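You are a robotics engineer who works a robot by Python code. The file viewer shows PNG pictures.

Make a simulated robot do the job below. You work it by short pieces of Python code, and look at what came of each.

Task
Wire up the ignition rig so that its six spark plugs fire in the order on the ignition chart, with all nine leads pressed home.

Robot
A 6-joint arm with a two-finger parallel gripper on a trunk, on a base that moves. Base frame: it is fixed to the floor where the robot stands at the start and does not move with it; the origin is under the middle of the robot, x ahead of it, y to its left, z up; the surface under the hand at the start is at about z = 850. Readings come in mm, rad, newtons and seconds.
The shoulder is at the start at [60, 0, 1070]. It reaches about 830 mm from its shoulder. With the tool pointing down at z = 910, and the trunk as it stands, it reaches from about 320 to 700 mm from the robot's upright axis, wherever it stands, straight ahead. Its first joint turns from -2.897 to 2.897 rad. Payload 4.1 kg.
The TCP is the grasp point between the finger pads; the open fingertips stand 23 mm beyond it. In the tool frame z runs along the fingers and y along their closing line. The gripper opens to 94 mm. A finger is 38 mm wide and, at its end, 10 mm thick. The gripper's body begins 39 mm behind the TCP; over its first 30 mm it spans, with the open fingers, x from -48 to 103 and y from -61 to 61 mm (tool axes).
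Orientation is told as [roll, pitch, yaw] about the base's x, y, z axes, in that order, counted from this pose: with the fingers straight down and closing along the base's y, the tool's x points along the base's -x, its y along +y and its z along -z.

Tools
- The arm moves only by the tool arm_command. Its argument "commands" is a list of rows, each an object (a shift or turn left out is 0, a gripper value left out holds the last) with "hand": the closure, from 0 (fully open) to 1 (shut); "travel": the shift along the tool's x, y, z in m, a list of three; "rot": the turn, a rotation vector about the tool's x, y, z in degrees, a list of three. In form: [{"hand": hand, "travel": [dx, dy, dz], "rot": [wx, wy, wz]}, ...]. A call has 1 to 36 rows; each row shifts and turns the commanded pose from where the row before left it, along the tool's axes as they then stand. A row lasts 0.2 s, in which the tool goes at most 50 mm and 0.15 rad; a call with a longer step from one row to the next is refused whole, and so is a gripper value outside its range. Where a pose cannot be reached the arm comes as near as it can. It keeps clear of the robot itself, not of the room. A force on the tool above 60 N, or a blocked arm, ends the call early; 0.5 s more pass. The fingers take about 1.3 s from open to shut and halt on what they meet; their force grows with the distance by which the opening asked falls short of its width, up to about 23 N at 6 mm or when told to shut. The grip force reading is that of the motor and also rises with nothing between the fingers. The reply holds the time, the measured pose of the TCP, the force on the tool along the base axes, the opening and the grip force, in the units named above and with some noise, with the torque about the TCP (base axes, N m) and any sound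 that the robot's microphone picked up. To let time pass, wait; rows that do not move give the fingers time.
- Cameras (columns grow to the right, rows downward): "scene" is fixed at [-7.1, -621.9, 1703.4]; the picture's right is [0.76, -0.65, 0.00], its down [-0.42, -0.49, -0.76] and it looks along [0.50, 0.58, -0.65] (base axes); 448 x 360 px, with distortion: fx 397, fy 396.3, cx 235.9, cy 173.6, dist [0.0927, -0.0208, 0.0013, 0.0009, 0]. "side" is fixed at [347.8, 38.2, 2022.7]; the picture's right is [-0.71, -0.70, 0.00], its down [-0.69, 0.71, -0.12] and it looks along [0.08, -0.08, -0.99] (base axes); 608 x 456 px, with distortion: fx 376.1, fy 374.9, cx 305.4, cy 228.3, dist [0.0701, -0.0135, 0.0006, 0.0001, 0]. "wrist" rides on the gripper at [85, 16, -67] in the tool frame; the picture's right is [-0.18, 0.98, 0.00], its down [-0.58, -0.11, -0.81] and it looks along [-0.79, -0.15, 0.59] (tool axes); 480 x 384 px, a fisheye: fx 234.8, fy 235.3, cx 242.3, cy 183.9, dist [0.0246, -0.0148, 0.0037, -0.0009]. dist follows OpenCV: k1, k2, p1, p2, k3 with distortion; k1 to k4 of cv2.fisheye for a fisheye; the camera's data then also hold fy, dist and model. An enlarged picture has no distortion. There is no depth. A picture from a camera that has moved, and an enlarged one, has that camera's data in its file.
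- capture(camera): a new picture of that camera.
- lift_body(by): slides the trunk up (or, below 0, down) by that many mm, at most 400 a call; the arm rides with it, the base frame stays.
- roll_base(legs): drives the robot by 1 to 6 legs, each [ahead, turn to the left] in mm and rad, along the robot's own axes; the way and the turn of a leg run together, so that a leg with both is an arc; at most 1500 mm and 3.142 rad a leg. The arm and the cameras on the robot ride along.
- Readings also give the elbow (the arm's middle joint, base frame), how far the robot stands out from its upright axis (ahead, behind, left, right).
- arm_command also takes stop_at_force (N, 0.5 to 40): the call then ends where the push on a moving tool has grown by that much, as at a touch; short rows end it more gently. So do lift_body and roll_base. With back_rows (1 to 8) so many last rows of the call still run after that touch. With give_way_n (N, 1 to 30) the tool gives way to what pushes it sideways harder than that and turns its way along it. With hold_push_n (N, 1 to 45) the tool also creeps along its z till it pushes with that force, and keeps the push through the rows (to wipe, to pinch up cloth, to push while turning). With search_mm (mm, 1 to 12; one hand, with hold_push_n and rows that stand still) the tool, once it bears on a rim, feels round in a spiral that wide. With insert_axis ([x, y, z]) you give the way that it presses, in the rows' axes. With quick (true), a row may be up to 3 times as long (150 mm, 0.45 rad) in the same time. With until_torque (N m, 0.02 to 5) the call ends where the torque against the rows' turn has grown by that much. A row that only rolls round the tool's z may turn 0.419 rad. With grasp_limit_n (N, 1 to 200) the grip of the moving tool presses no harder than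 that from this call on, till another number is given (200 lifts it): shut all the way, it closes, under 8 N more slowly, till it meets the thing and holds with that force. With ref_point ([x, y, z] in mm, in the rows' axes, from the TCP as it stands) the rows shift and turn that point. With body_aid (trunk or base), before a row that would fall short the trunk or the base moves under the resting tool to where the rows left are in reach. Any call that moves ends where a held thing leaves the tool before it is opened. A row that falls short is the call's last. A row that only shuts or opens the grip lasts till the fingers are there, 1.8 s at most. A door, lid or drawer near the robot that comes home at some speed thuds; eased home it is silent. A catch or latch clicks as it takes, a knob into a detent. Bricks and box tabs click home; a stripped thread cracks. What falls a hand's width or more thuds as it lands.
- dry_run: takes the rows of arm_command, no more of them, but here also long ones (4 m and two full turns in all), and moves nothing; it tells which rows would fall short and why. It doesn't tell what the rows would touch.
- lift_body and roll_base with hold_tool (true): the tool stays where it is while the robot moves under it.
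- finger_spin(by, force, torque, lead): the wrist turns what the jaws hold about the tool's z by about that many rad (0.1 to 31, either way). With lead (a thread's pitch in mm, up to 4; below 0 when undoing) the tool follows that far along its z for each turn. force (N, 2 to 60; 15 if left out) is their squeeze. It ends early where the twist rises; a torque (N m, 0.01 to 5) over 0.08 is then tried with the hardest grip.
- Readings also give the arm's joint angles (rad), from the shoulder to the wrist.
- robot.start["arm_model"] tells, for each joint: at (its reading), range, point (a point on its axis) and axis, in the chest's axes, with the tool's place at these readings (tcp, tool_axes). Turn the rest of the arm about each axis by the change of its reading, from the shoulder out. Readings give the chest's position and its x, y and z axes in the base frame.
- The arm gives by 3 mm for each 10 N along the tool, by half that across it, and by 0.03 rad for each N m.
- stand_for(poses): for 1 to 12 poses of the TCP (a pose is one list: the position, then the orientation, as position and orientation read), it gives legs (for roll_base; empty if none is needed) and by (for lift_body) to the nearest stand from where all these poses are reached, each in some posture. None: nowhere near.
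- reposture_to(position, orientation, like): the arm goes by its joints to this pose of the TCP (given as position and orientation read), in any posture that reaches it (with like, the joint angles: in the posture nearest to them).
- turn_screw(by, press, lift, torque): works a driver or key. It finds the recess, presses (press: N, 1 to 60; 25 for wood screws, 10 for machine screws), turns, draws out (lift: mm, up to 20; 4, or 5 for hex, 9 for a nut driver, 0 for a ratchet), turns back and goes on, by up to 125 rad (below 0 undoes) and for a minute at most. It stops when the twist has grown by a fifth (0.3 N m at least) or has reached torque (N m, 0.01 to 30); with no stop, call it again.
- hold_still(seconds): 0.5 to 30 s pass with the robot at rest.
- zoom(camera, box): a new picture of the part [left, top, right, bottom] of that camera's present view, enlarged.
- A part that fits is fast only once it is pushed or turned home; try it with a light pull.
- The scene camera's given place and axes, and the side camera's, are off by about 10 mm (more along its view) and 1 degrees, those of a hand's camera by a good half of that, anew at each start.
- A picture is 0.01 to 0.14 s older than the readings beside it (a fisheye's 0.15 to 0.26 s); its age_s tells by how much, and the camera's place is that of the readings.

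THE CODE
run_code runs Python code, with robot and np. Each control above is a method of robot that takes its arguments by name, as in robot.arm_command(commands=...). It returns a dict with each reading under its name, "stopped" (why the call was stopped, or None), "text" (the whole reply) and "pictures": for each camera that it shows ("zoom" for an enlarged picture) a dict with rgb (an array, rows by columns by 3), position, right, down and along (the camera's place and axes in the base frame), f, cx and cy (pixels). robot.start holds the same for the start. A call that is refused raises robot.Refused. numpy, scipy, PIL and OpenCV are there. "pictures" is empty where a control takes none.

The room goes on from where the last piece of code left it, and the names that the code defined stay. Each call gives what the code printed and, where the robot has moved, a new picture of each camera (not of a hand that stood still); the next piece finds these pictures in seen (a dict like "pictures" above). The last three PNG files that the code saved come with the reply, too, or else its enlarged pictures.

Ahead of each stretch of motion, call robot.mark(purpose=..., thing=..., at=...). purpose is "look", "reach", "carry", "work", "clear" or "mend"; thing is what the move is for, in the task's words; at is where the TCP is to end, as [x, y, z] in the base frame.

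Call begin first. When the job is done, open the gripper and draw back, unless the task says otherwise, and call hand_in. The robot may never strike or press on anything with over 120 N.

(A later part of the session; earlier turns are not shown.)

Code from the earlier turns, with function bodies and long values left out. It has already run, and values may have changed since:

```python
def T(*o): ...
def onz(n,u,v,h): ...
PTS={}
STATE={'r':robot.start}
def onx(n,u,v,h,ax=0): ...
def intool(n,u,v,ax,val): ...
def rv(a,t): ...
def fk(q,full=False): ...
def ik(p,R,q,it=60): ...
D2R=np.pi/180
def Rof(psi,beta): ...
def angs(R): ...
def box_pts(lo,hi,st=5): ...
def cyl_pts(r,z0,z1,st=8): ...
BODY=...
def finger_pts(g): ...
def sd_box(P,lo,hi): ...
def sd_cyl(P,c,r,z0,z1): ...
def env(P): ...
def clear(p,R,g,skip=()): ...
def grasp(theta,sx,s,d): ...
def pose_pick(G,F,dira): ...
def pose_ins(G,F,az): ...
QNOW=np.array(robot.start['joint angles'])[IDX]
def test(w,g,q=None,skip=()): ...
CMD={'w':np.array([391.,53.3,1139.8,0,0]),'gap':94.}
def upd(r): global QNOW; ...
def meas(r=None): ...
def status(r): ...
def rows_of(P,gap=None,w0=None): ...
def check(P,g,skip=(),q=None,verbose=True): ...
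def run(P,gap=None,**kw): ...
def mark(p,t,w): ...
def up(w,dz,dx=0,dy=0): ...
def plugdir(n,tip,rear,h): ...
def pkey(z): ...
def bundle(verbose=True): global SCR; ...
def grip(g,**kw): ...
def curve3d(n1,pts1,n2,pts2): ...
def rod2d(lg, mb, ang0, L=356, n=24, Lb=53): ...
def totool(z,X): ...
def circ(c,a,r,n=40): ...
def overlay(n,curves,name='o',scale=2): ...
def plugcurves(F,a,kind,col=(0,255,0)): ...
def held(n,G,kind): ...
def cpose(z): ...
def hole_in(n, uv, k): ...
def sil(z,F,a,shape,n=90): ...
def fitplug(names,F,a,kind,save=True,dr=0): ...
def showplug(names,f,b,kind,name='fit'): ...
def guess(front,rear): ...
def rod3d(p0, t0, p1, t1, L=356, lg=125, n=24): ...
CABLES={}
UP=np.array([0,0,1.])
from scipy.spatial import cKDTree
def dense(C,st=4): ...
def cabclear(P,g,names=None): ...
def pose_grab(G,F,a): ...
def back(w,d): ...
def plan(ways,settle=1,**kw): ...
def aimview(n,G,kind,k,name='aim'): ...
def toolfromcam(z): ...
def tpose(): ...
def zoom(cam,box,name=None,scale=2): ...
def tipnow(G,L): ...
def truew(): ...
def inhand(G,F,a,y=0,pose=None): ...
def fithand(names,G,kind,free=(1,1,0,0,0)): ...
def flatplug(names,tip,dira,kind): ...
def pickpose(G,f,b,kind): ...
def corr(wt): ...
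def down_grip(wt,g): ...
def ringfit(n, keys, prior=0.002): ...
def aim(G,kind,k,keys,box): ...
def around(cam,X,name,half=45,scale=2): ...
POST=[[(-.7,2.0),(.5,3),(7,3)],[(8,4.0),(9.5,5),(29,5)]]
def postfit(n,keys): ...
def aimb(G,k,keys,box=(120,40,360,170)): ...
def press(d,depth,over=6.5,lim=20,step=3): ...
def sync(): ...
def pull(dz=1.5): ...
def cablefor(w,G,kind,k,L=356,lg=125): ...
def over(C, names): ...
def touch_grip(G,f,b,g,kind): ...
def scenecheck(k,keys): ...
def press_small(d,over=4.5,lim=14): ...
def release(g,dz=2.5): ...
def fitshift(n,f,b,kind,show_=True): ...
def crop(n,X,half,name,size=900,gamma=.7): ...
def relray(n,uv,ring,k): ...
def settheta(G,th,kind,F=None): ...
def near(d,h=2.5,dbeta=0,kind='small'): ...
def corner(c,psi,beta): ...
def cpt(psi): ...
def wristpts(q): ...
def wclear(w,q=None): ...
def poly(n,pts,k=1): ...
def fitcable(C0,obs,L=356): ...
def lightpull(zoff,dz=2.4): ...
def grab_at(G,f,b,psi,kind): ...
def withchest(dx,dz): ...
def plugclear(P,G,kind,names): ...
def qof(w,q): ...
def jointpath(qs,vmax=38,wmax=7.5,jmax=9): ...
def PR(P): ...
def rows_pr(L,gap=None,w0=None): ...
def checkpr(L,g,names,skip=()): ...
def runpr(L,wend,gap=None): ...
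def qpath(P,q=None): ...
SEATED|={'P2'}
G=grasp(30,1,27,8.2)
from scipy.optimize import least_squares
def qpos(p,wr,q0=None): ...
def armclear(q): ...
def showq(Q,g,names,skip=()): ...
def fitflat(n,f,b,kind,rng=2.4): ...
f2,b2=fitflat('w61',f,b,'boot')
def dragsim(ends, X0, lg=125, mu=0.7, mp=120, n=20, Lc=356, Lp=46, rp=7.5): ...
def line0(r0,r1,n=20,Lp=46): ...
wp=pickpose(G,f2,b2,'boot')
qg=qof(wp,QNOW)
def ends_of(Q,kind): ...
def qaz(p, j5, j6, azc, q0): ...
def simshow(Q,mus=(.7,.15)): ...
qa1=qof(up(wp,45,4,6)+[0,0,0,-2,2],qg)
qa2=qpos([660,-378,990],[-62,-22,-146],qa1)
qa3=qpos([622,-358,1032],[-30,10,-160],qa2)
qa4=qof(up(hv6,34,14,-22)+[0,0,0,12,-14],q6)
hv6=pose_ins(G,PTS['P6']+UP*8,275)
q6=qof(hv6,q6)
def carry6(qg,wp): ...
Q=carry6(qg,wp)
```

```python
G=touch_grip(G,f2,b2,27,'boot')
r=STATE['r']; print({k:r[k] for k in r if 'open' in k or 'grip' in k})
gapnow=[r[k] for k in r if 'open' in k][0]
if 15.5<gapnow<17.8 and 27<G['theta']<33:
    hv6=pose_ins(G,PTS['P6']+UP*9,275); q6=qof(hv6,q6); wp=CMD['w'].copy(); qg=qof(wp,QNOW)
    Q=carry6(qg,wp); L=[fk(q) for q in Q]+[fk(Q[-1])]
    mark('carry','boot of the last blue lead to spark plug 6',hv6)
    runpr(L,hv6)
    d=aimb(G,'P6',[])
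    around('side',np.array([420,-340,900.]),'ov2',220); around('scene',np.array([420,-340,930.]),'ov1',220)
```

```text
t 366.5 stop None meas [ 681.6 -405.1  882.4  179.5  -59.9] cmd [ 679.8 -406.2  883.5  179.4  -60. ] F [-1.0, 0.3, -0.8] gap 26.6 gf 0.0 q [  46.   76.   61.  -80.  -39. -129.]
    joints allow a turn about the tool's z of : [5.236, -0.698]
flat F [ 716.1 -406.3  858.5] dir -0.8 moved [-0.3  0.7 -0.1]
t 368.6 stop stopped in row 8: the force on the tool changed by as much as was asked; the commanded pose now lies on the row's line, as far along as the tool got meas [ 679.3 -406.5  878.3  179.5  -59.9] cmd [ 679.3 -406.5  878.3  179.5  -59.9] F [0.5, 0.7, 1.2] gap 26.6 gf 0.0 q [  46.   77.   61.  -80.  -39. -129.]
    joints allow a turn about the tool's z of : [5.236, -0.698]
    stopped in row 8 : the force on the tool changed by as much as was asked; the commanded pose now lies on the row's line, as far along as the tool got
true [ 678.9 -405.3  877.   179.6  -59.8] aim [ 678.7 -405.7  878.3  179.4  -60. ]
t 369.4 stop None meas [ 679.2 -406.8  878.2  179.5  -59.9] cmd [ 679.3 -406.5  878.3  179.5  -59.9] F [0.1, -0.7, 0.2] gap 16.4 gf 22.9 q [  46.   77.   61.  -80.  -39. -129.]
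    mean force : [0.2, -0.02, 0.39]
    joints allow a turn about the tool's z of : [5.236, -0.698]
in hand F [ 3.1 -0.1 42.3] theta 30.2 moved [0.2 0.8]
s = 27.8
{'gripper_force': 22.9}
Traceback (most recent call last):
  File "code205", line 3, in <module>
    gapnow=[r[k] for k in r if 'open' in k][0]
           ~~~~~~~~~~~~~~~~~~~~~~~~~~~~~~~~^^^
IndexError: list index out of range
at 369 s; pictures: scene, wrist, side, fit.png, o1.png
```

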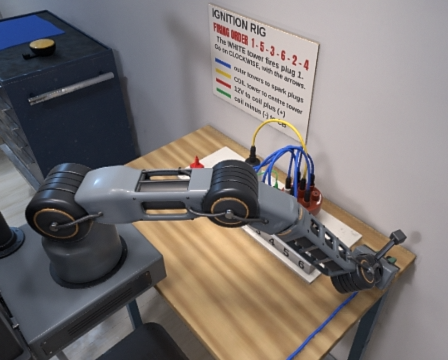

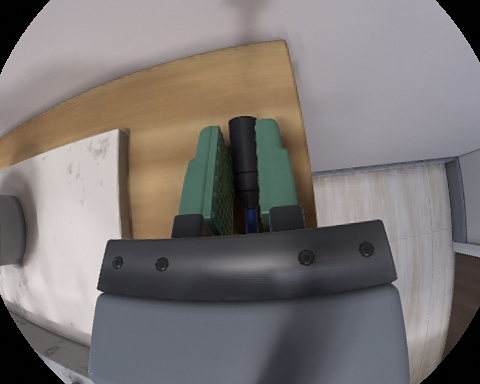

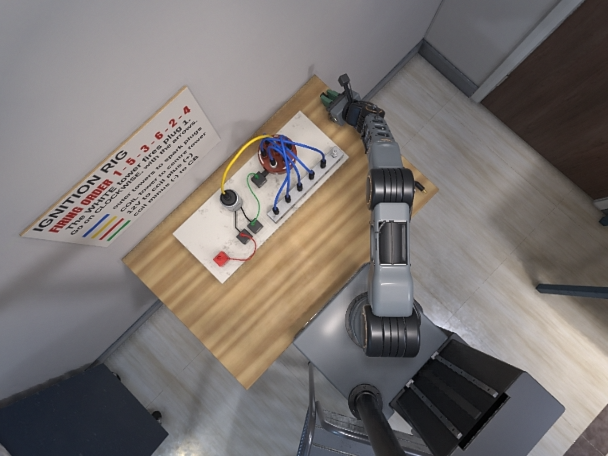

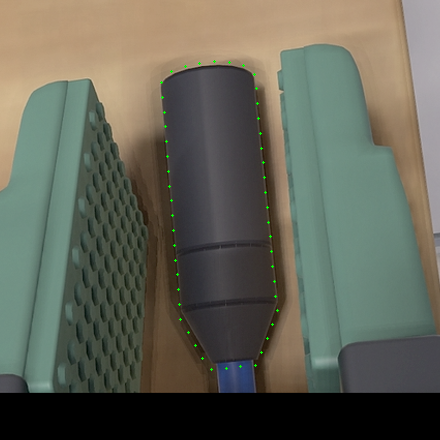

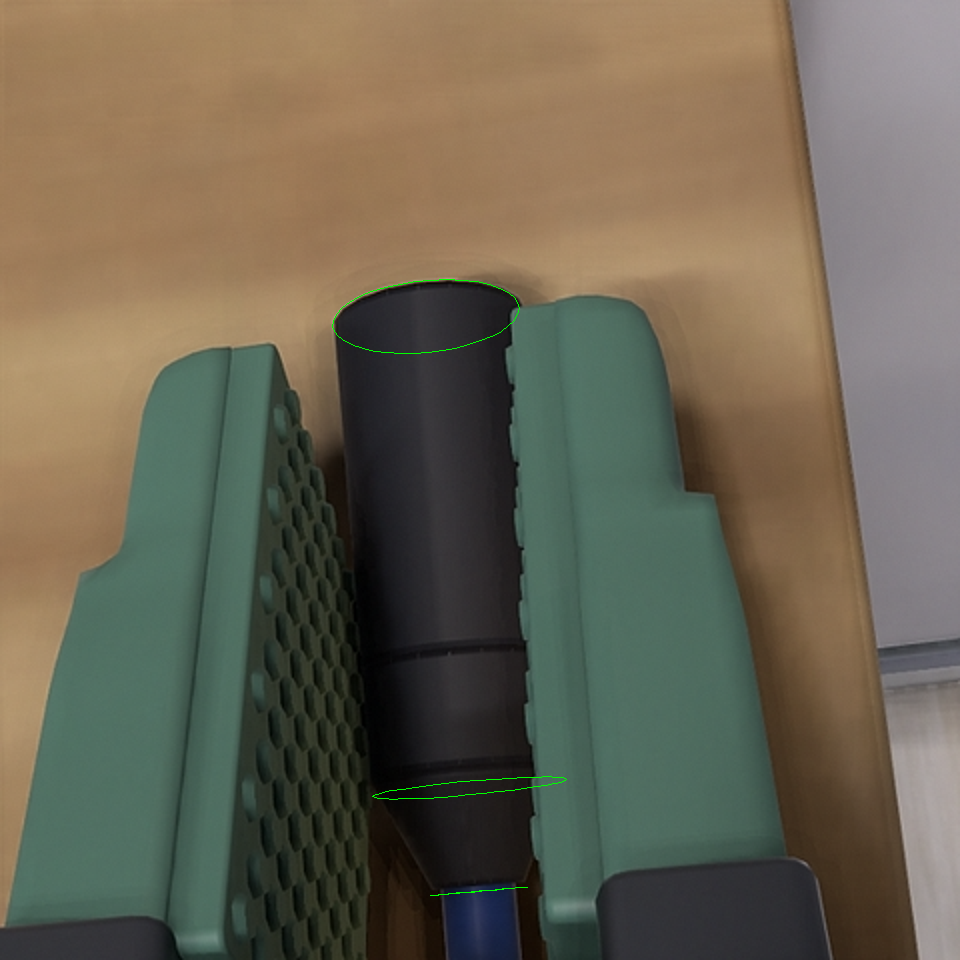

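```python
hv6=pose_ins(G,PTS['P6']+UP*9,275); q6=qof(hv6,q6); wp=CMD['w'].copy(); qg=qof(wp,QNOW)
Q=carry6(qg,wp); L=[fk(q) for q in Q]+[fk(Q[-1])]
mark('carry','boot of the last blue lead to spark plug 6',hv6)
runpr(L,hv6)
d=aimb(G,'P6',[])
around('side',np.array([420,-340,900.]),'ov2',220); around('scene',np.array([420,-340,930.]),'ov1',220)
```

```text
t 374.4 stop None meas [ 543.2 -295.4  984.8   94.9   30.1] cmd [ 542.8 -297.7  985.9   95.    30.2] F [-0.5, -0.9, -0.3] gap 16.6 gf 22.8 q [  43.   54.   72.   20.   78. -146.]
    joints allow a turn about the tool's z of : [5.411, -0.349]
post shift [ 0.3 -3.6  1.4] [1.2]
offset [ 0.9 -5.4 -6.4] tilt [-0.1 -0.3]
at 375 s; pictures: scene, wrist, side, aim.png, ov2.png, ov1.png
```

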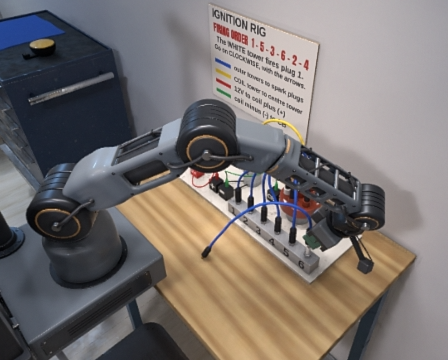

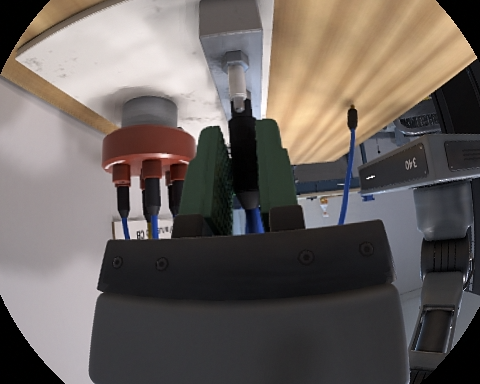

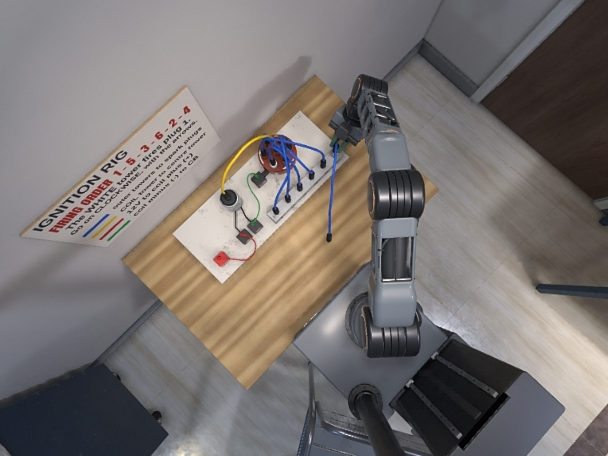

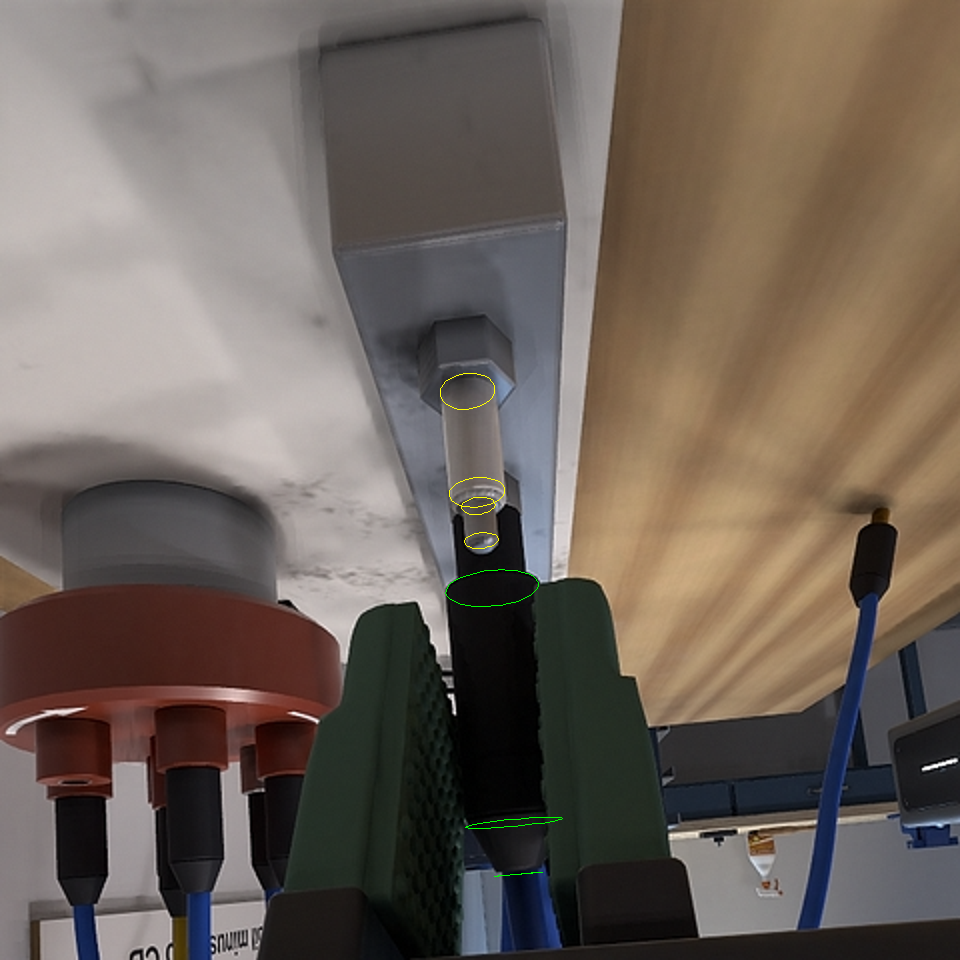

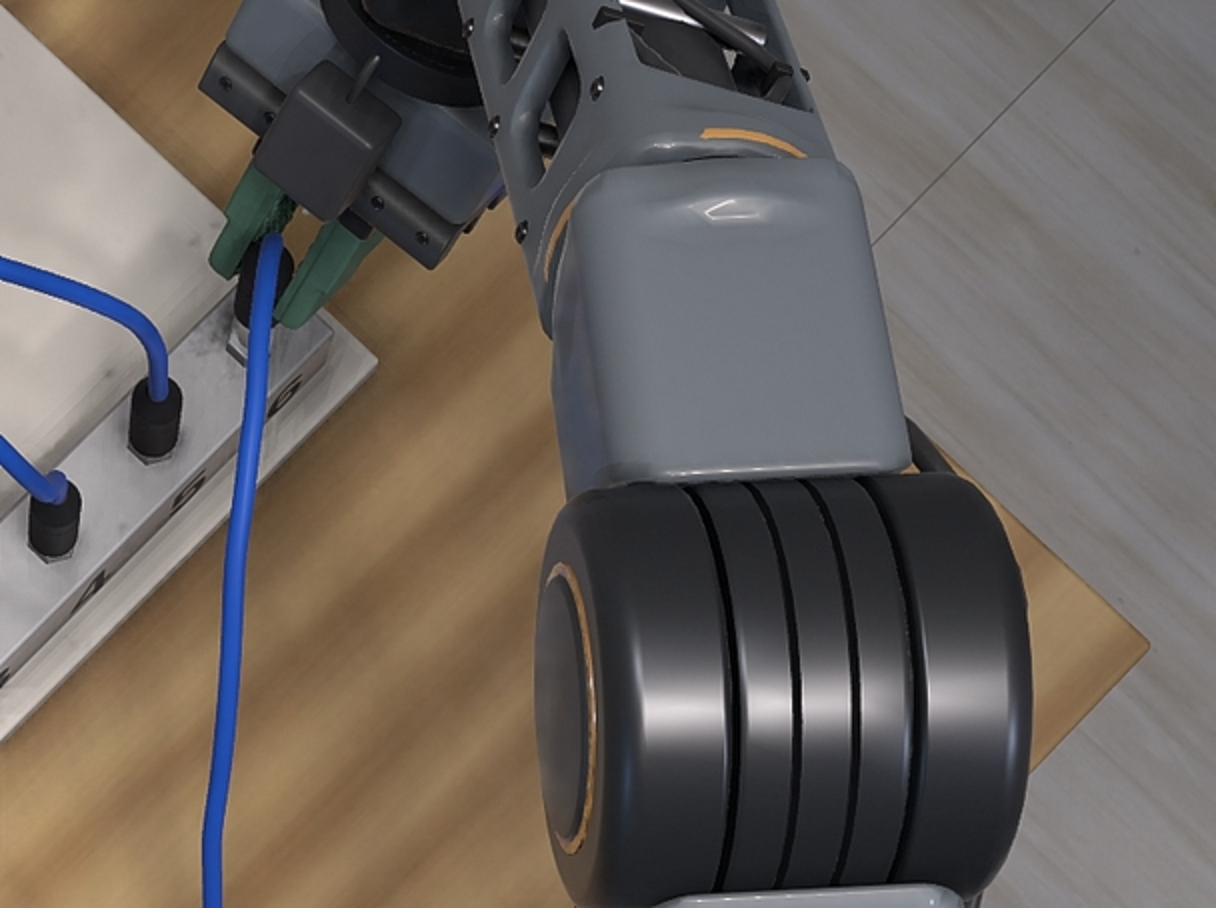

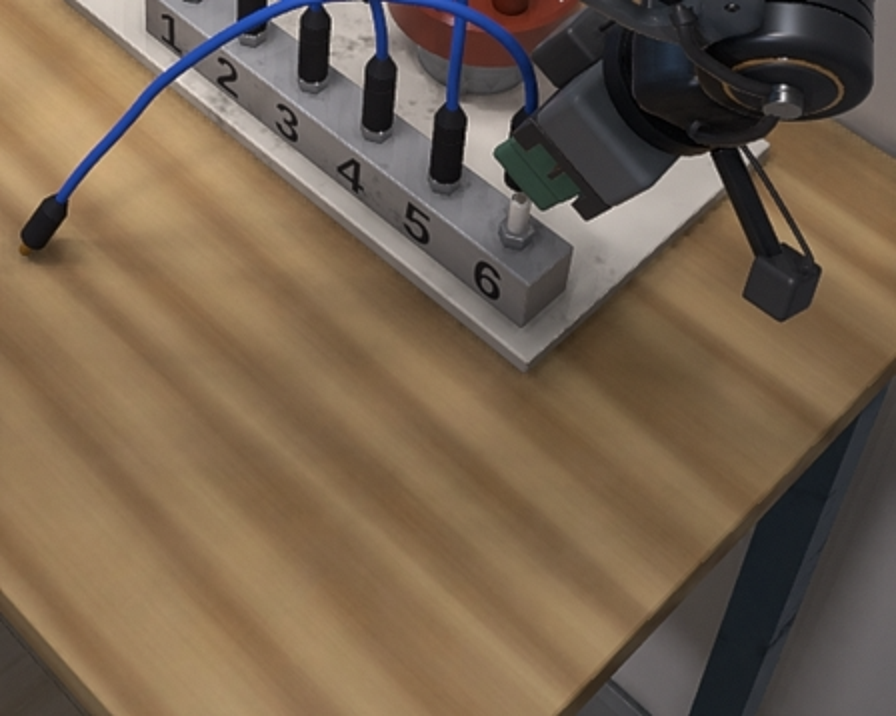

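```python
around('scene',PTS['P6']+UP*15,'s62',40,0); crop('s62',PTS['P6']+UP*10,45,'k4',gamma=.55)
around('side',PTS['P6']+UP*15,'d62',40,0); crop('d62',PTS['P6']+UP*10,45,'k5',gamma=.55)
p,R=tpose(); F=p+R@G['F']; a=R@G['a']; print(F,a)
for n,o in (('k4','o1'),('k5','o2')):
    overlay(n,plugcurves(F,a,'boot')+[(circ(PTS['P6']-UP*s,UP,r),(255,255,0)) for sh in POST for s,r in sh[1:]],o)
print(POST)
```

```text
[ 540.7 -277.2  946.8] [-0. -0. -1.]
[[(-0.7, 2.0), (0.5, 3), (7, 3)], [(8, 4.0), (9.5, 5), (29, 5)]]
at 375 s; pictures: k5.png, o1.png, o2.png
```

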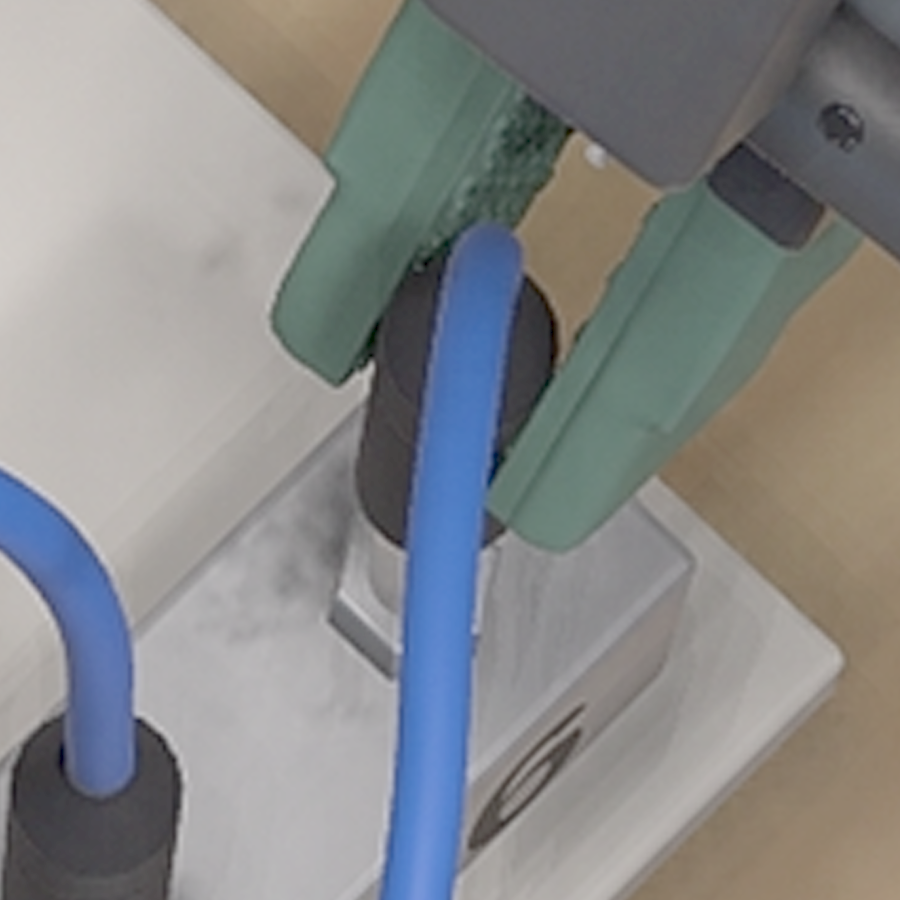

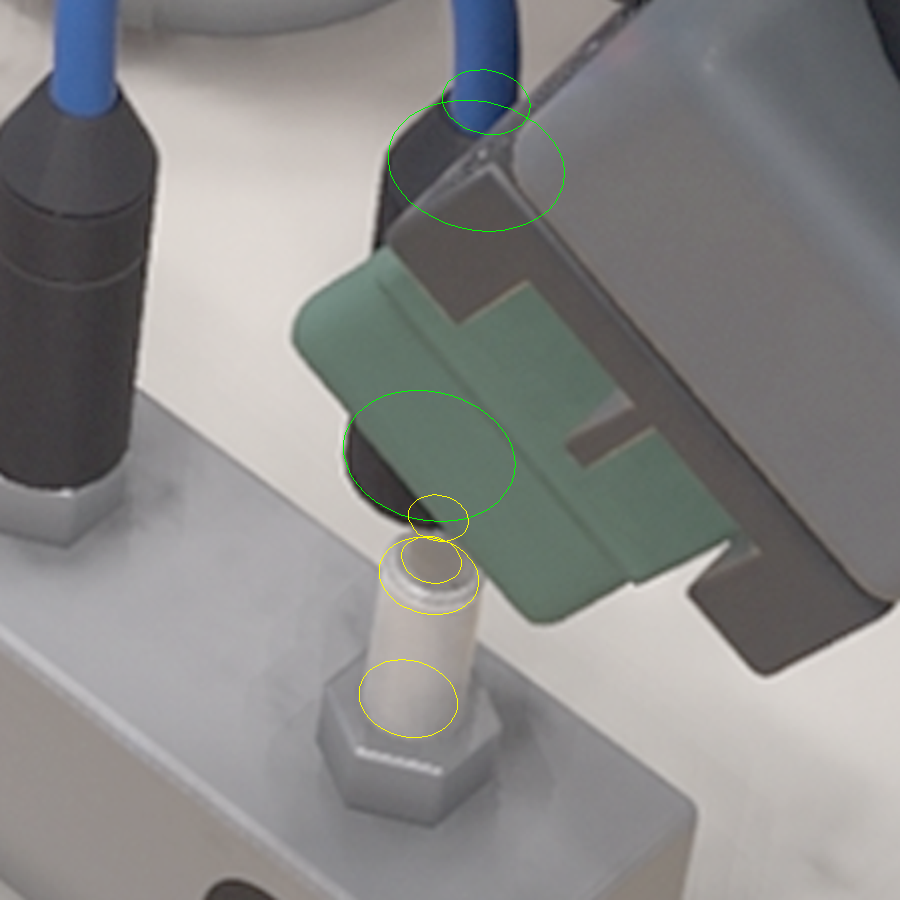

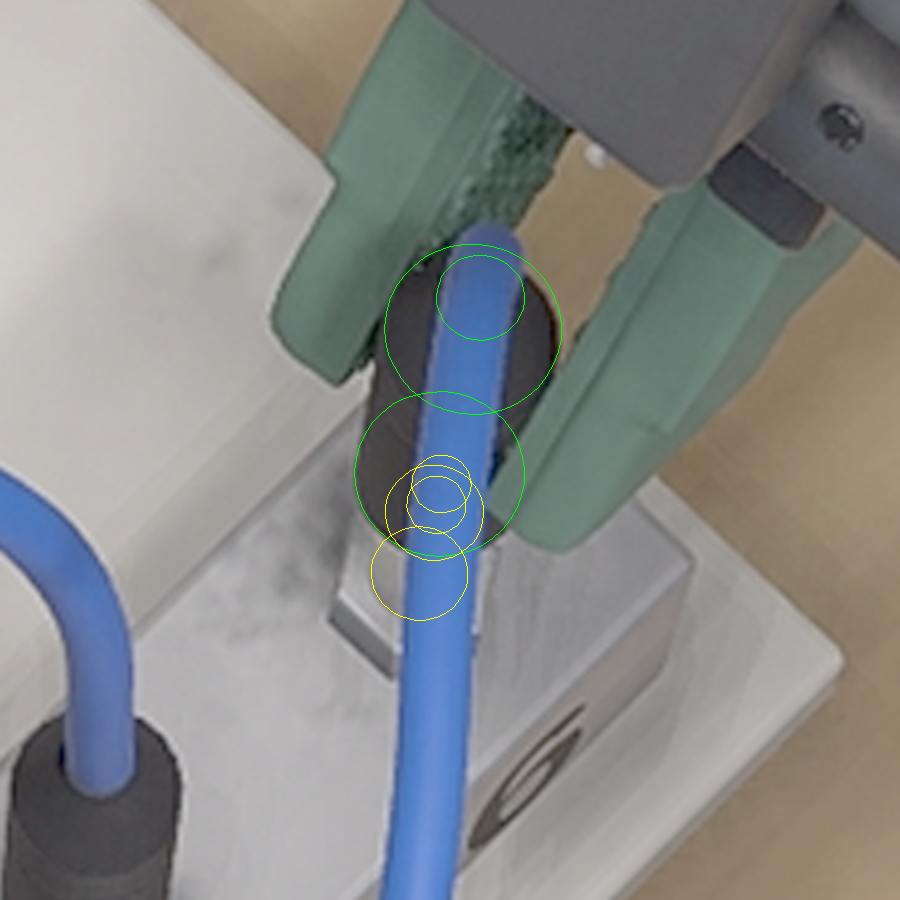

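```python
d=np.array([.8,-2.1,-8.]); zoff=meas()[2]-CMD['w'][2]
mark('work','press boot home on spark plug 6',up(CMD['w'],-38.5,d[0],d[1]))
r=press(d,30.5,step=3.5); print(r.get('heard'),zoff)
zoom('wrist',[160,50,320,200],'wa',2); around('scene',PTS['P6'],'s62',40,0); crop('s62',PTS['P6']-UP*10,45,'k4',gamma=.55)
```

```text
t 378.9 stop None meas [ 545.1 -298.9  947.6   94.8   30.8] cmd [ 543.6 -299.8  940.9   95.    30.2] F [-1.1, 1.9, 14.5] gap 16.6 gf 23.6 q [  43.   60.   69.   21.   76. -147.]
    mean force : [-1.33, 1.45, 15.03]
    joints allow a turn about the tool's z of : [5.585, -0.349]
    heard : snap
went 38.1 of 38.5
snap -1.1498772969026732
at 379 s; pictures: scene, wrist, side, wa.png, k4.png
```

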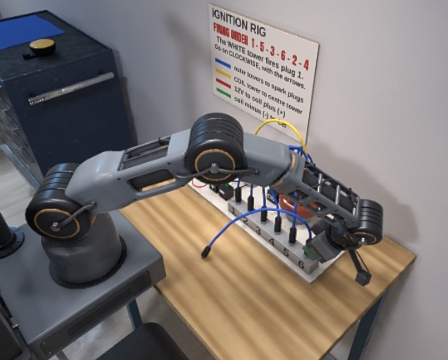

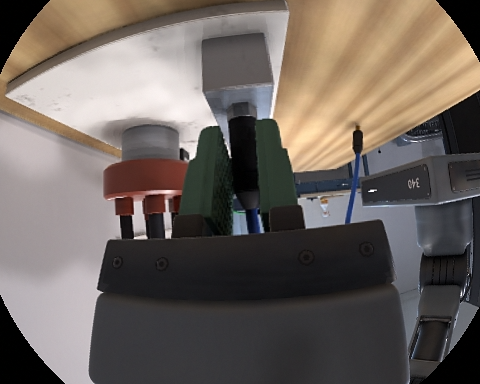

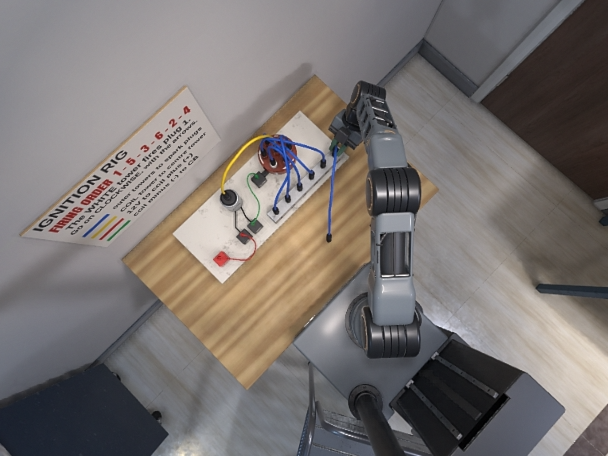

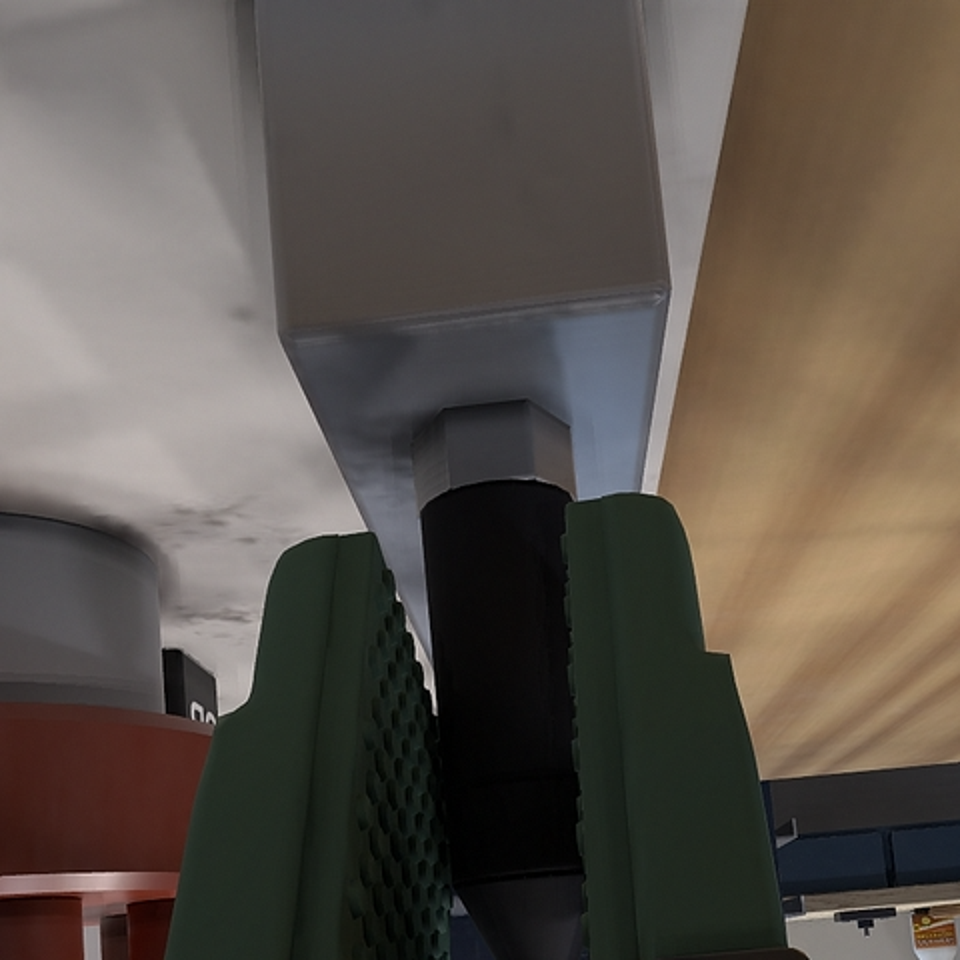

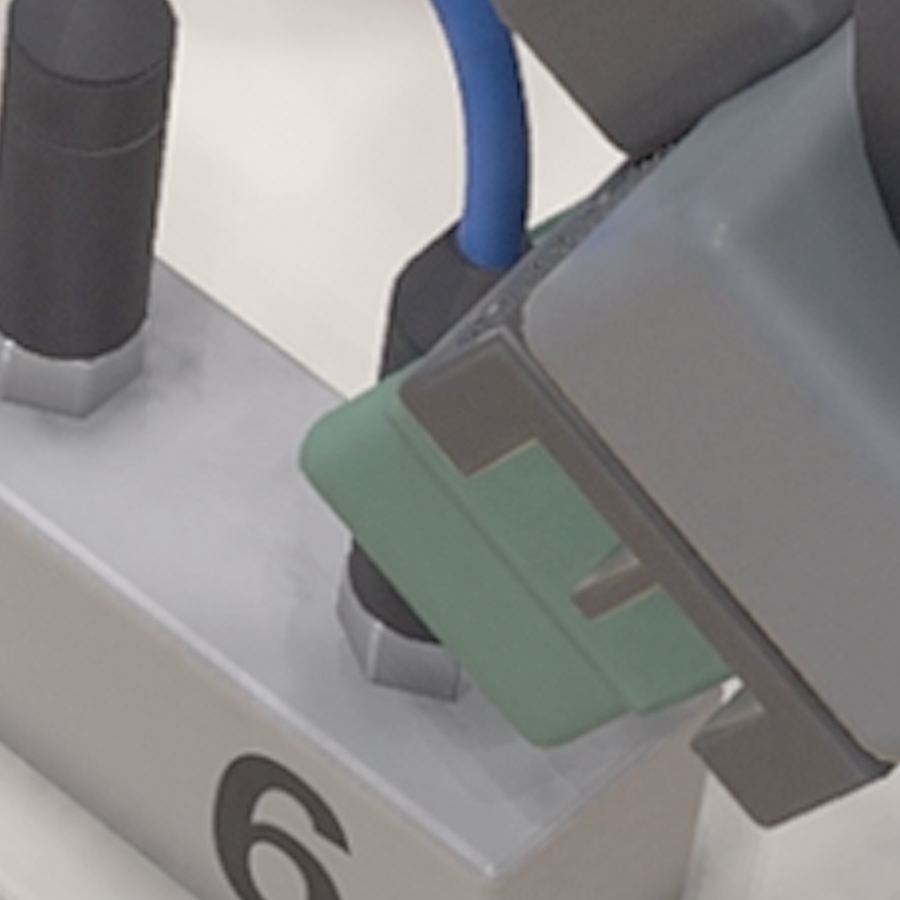

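```python
lightpull(zoff,1.6)
mark('clear','boot on spark plug 6',back(CMD['w'],50))
release(26,-2.); SEATED|={'P6'}
Xp=np.array([345,-85,875.])
around('scene',Xp,'s63',55); around('side',Xp,'d63',55); around('wrist',Xp,'w63',55)
```

```text
t 379.8 stop None meas [ 545.2 -298.5  947.9   94.9   30.1] cmd [ 543.6 -299.8  950.3   95.    30.2] F [-1.0, -0.4, -7.7] gap 16.6 gf 23.0 q [  43.   59.   70.   21.   75. -147.]
    mean force : [-0.06, 0.1, -7.56]
    joints allow a turn about the tool's z of : [5.585, -0.349]
rose 1.0
t 380.2 stop None meas [ 545.2 -298.5  947.9   94.9   30.1] cmd [ 543.6 -299.8  948.3   95.    30.2] F [-1.0, 0.0, -4.4] gap 16.6 gf 22.9 q [  43.   59.   70.   21.   75. -147.]
    joints allow a turn about the tool's z of : [5.585, -0.349]
t 381.0 stop None meas [ 544.6 -298.5  948.5   94.9   30.1] cmd [ 543.6 -299.8  948.3   95.    30.2] F [-0.1, -0.3, -1.1] gap 25.5 gf 0.1 q [  43.   59.   70.   21.   75. -147.]
    mean force : [-0.27, -0.41, -2.15]
    joints allow a turn about the tool's z of : [5.585, -0.349]
at 381 s; pictures: scene, wrist, side, s63.png, d63.png, w63.png
```

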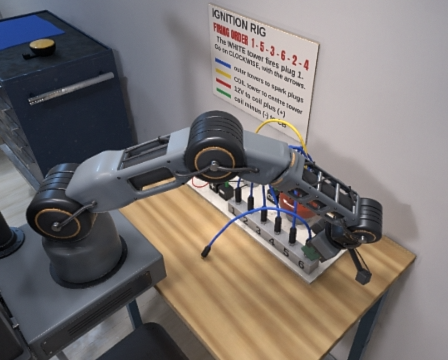

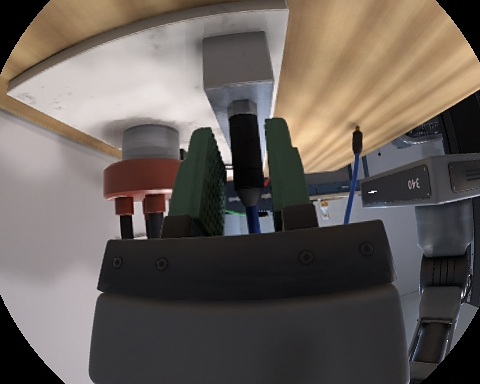

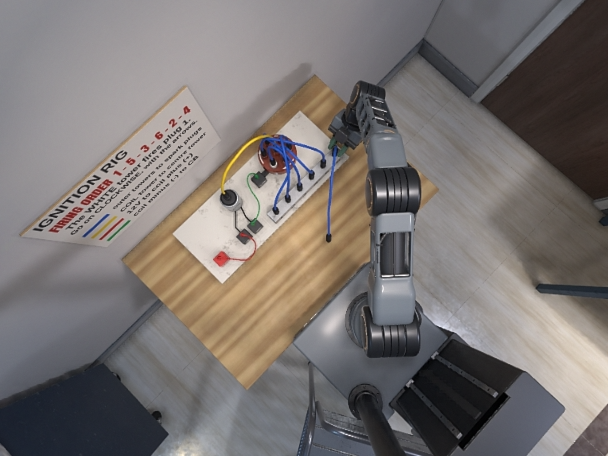

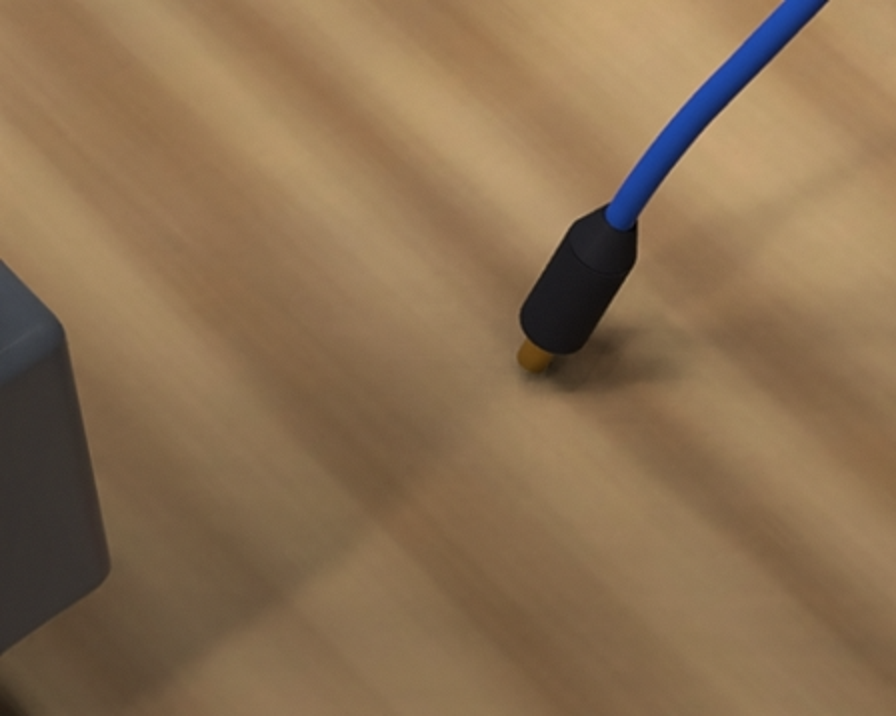

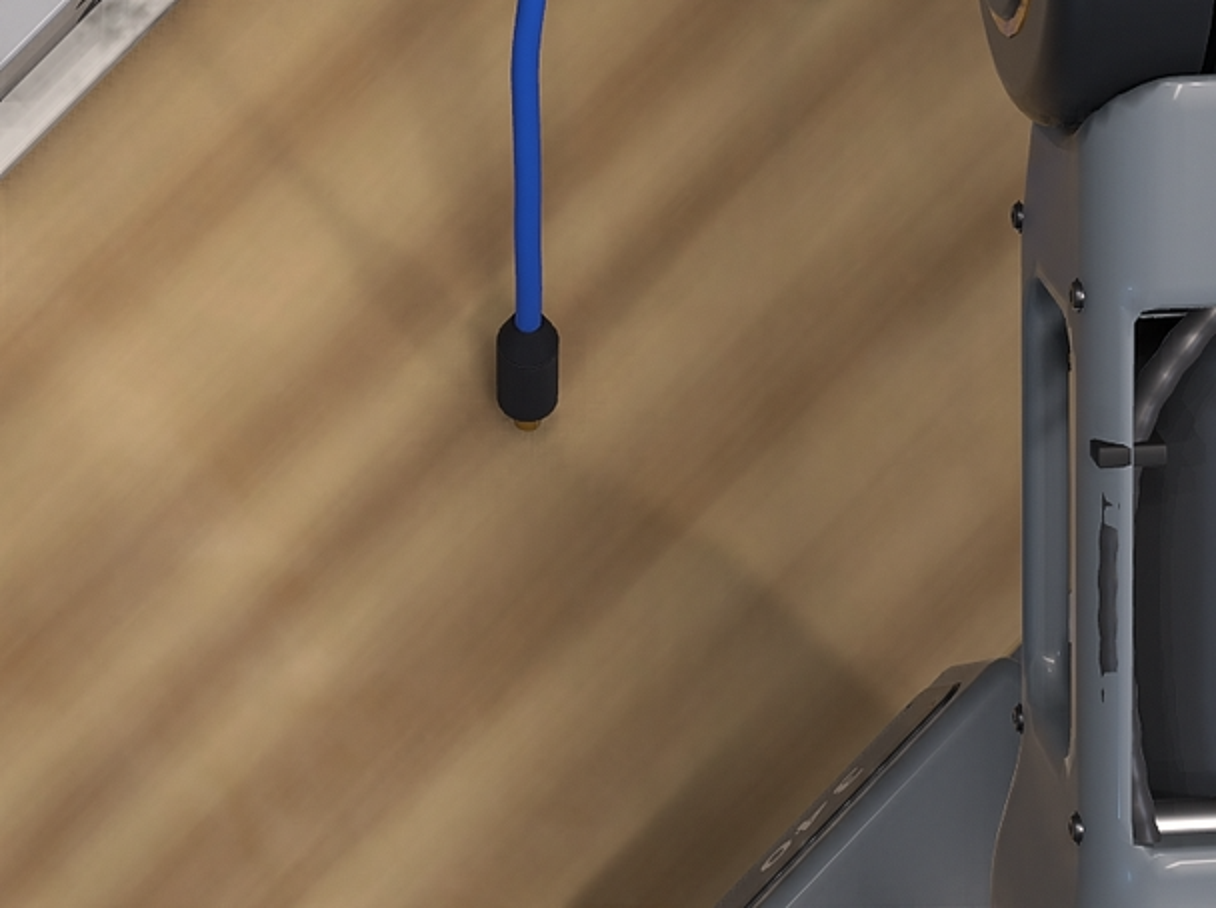

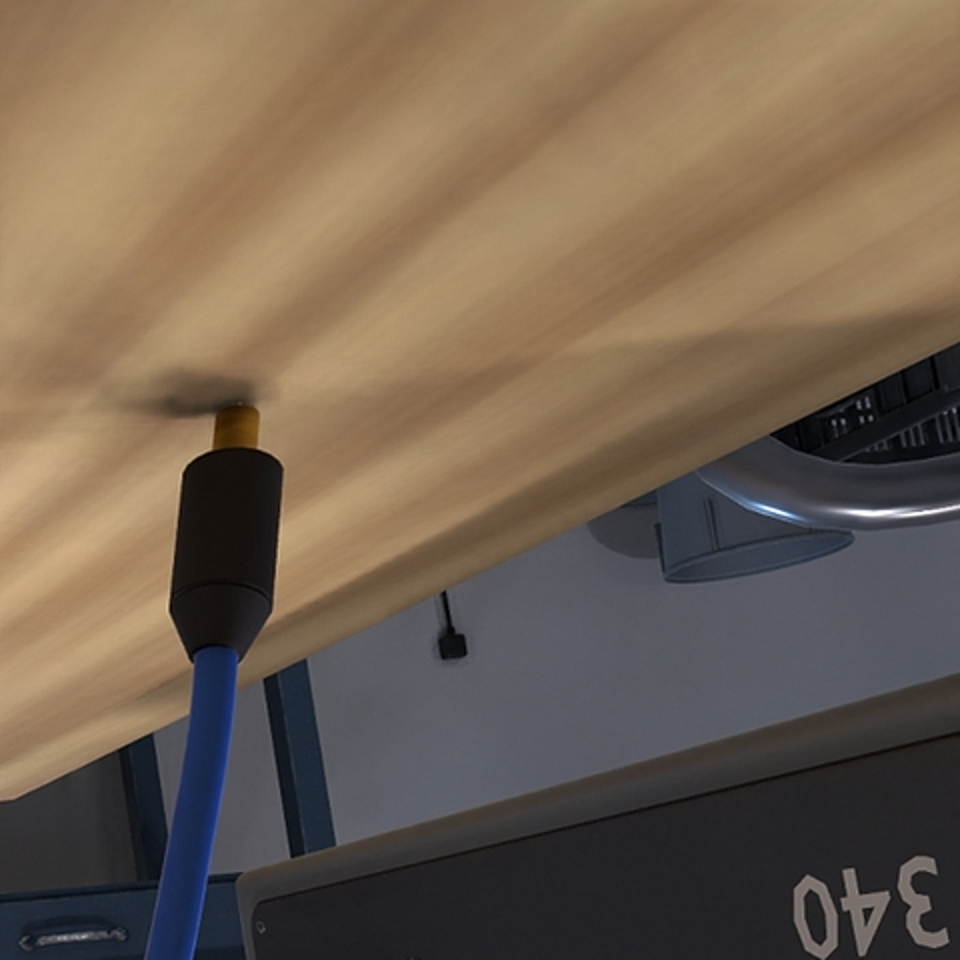

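```python
f,b=guess([('s63',533,358),('w63',238,411),('d63',527,420)],[('s63',622,216),('w63',217,655),('d63',529,323)])
f=f-14*b
f,b=fitplug(['s63','w63','d63'],f,b,'pin'); print('tip',f+14*b)
CABLES['C']=rod3d(PTS['P6']+UP*21,UP,f-b*38,-b)
G=grasp(30,1,21,9)
wg=pose_grab(G,f,b); print(wg)
for q0_ in ([30,30,135,20,10,-30],[30,30,135,-20,-10,30],[30,30,135,90,10,-60],[30,30,135,-120,-10,120]): print(test(wg,24,np.radians(q0_)))
for psi in (-45,-30,-15,0,15):
    G['sg']=14; w_,F_,a_=grab_at(G,f,b,psi,'pin'); print(psi,w_,test(w_,24,np.radians([30,30,135,40,10,-60])),np.degrees(np.arccos(a_@b)))
for az in (250,260,270,280,290):
    w_=pose_ins(G,PTS['C'],az); print(az,w_,test(w_,15,q=np.radians([32,73,26,17,101,-140]),skip=('C',)))
```

```text
guess len 50.9 [0.4 0.4 0.5] [0.5 0.4 0.8]
F [372.6 -82.9 863. ] dir 139.8 dip 64.9 moved [-0.3  0.3 -0.9 -0.1 -0.2] score 1.88
tip [368.  -79.1 850.3]
[369.7 -80.4 899.4 -40.2   4.9]
([17, 29, 148, 48, -3, -25], np.float64(0.0), [(22.7, 'cam', 'platform'), (24.9, 'finger', 'table'), (55.0, 'body', 'platform'), (68.1, 'flange', 'platform')])
([17, 29, 148, 48, -3, -25], np.float64(0.0), [(22.7, 'cam', 'platform'), (24.9, 'finger', 'table'), (55.0, 'body', 'platform'), (68.1, 'flange', 'platform')])
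([17, 29, 148, 48, -3, -26], np.float64(0.0), [(22.7, 'cam', 'platform'), (24.9, 'finger', 'table'), (55.0, 'body', 'platform'), (68.1, 'flange', 'platform')])
([17, 29, 148, -131, 3, 154], np.float64(0.0), [(22.7, 'cam', 'platform'), (24.9, 'finger', 'table'), (55.0, 'body', 'platform'), (68.1, 'flange', 'platform')])
-45 [370.2 -79.8 899.4 -45.    5. ] ([17, 29, 148, 58, -3, -30], np.float64(0.0), [(24.9, 'finger', 'table'), (30.3, 'cam', 'platform'), (54.4, 'body', 'platform'), (68.9, 'flange', 'platform')]) 2.0532004687312178
-30 [368.5 -81.8 899.4 -30.    5.2] ([18, 29, 149, 22, -3, -10], np.float64(0.0), [(8.0, 'cam', 'platform'), (24.7, 'finger', 'table'), (57.3, 'body', 'platform'), (65.5, 'flange', 'platform')]) 4.288685245064265
-15 [366.8 -84.  899.1 -15.    7. ] ([20, 29, 150, -6, -6, 1], np.float64(0.0), [(-8.4, 'cam', 'platform'), (23.9, 'finger', 'table'), (59.7, 'flange', 'platform'), (64.1, 'body', 'platform')]) 10.386930726437367
0 [365.2 -86.7 898.4   0.   10.3] ([23, 29, 151, 157, 11, -181], np.float64(0.0), [(-19.5, 'cam', 'platform'), (22.4, 'finger', 'table'), (51.0, 'flange', 'platform'), (54.9, 'wrist', 'platform')]) 15.87389354033829
15 [363.8 -90.3 897.4  15.   15. ] ([29, 30, 152, 141, 17, -185], np.float64(0.0), [(-14.3, 'cam', 'platform'), (20.2, 'finger', 'table'), (40.7, 'flange', 'platform'), (41.7, 'wrist', 'platform')]) 20.371584744677303
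250 [ 671.6 -205.5  989.2   70.    30. ] ([30, 57, 66, 33, 66, -115], np.float64(0.0), [(6.9, 'finger', 'D'), (12.0, 'finger', 'M'), (19.0, 'finger', 'cap'), (21.2, 'finger', 'B')])
260 [ 674.8 -206.4  989.2   80.    30. ] ([29, 61, 58, 29, 74, -121], np.float64(0.0), [(8.7, 'finger', 'D'), (14.0, 'finger', 'M'), (19.0, 'finger', 'cap'), (19.4, 'finger', 'B')])
270 [ 678.1 -206.7  989.2   90.    30. ] ([29, 65, 49, 26, 81, -126], np.float64(0.0), [(10.2, 'finger', 'D'), (16.7, 'finger', 'B'), (16.7, 'finger', 'M'), (19.0, 'finger', 'cap')])
280 [ 681.4 -206.4  989.2  100.    30. ] ([28, 71, 39, 23, 89, -132], np.float64(0.0), [(11.9, 'finger', 'D'), (14.0, 'finger', 'B'), (19.1, 'finger', 'cap'), (19.4, 'finger', 'M')])
290 [ 684.6 -205.5  989.2  110.    30. ] ([26, 78, 25, 20, 99, -137], np.float64(0.0), [(2.3, 'wrist', 'wall'), (11.3, 'finger', 'D'), (12.0, 'finger', 'B'), (18.8, 'body', 'wall')])
at 381 s; pictures: fit.png
```

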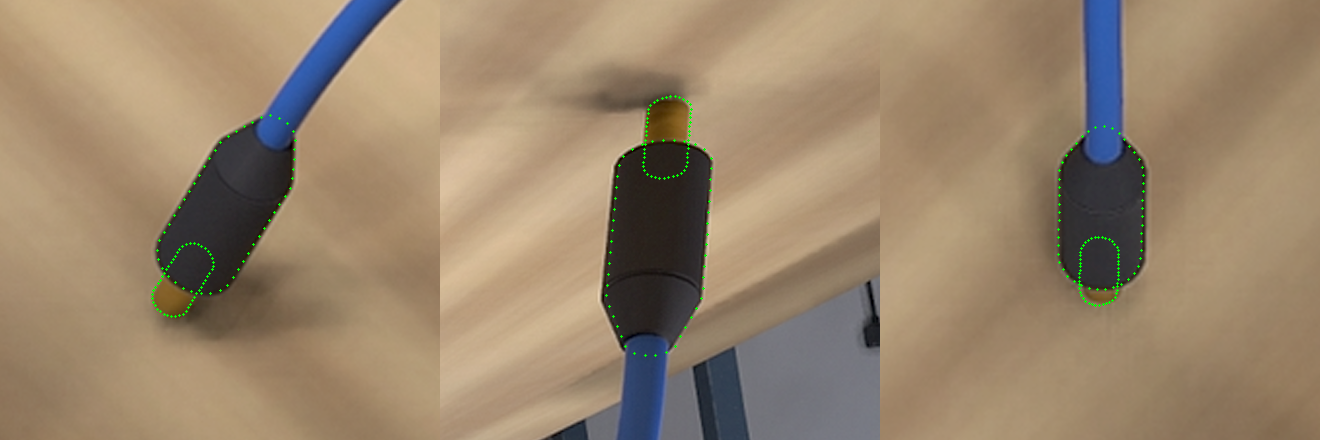

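```python
def grab6(G,f,b,phi):
    R=rv(-b,phi*D2R)@Rof(*pose_grab(G,f,b)[3:]); return f-R@G['F'],R
def cab6(p,R,g,names):
    Pt=np.vstack([BODY[k] for k in BODY if k!='wrist']+[finger_pts(g)]); tr=cKDTree(Pt)
    return {k:int(tr.query((dense(CABLES[k])-p)@R)[0].min()-3.5) for k in names}
qq=np.radians([40,40,120,60,40,-120])
for phi in (40,55,70,85,100,115):
    p,R=grab6(G,f,b,phi); q,e=ik(p,R,qq,300); print(phi,p.round(),'z',R[:,2].round(2),'y',R[:,1].round(2),np.degrees(q).round(),round(e,3),clear(p,R,24)[:3],cab6(p,R,24,['C']),armclear(q))
print(CABLES['C'][::2].round().tolist())
for n in ('s63',): pass
zoom('scene',[170,150,330,280],'ov1'); overlay('ov1',[(CABLES[k],(0,255,0)) for k in CABLES],'ov1')
```

```text
40 [365. -92. 898.] z [ 0.2  0.3 -0.9] y [0.1 1.  0.3] [  35.   32.  147.   87.   19. -117.] 0.0 [(-19.3, 'cam', 'platform'), (16.5, 'finger', 'table'), (50.4, 'flange', 'platform')] {'C': 0} (37, 'cabC')
55 [365. -97. 896.] z [ 0.2  0.4 -0.9] y [-0.2  0.9  0.3] [  40.   35.  143.   71.   26. -119.] 0.0 [(-3.9, 'cam', 'platform'), (12.9, 'finger', 'table'), (56.2, 'flange', 'platform')] {'C': 0} (35, 'cabC')
70 [ 367. -101.  894.] z [ 0.1  0.5 -0.9] y [-0.4  0.8  0.4] [  42.   38.  138.   58.   33. -122.] 0.0 [(9.5, 'finger', 'table'), (28.7, 'cam', 'platform'), (47.7, 'body', 'table')] {'C': 0} (32, 'cabC')
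85 [ 369. -105.  892.] z [ 0.1  0.6 -0.8] y [-0.6  0.7  0.4] [  43.   41.  132.   48.   41. -127.] 0.0 [(6.4, 'finger', 'table'), (39.7, 'body', 'table'), (44.1, 'cam', 'table')] {'C': 0} (30, 'cabC')
100 [ 373. -108.  890.] z [-0.   0.7 -0.8] y [-0.8  0.4  0.4] [  43.   45.  127.   40.   48. -133.] 0.0 [(3.8, 'finger', 'table'), (29.0, 'cam', 'table'), (33.0, 'body', 'table')] {'C': 0} (27, 'cabC')
115 [ 377. -109.  888.] z [-0.1  0.7 -0.7] y [-0.9  0.2  0.4] [  41.   48.  121.   33.   55. -140.] 0.0 [(2.0, 'finger', 'table'), (14.4, 'cam', 'table'), (28.1, 'body', 'table')] {'C': -1} (24, 'cabC')
[[541.0, -279.0, 960.0], [537.0, -274.0, 989.0], [528.0, -261.0, 1013.0], [514.0, -242.0, 1031.0], [497.0, -219.0, 1040.0], [478.0, -196.0, 1040.0], [461.0, -174.0, 1031.0], [444.0, -154.0, 1017.0], [430.0, -137.0, 997.0], [417.0, -123.0, 975.0], [405.0, -112.0, 950.0], [395.0, -102.0, 924.0], [385.0, -93.0, 897.0]]
at 381 s; pictures: ov1.png
```

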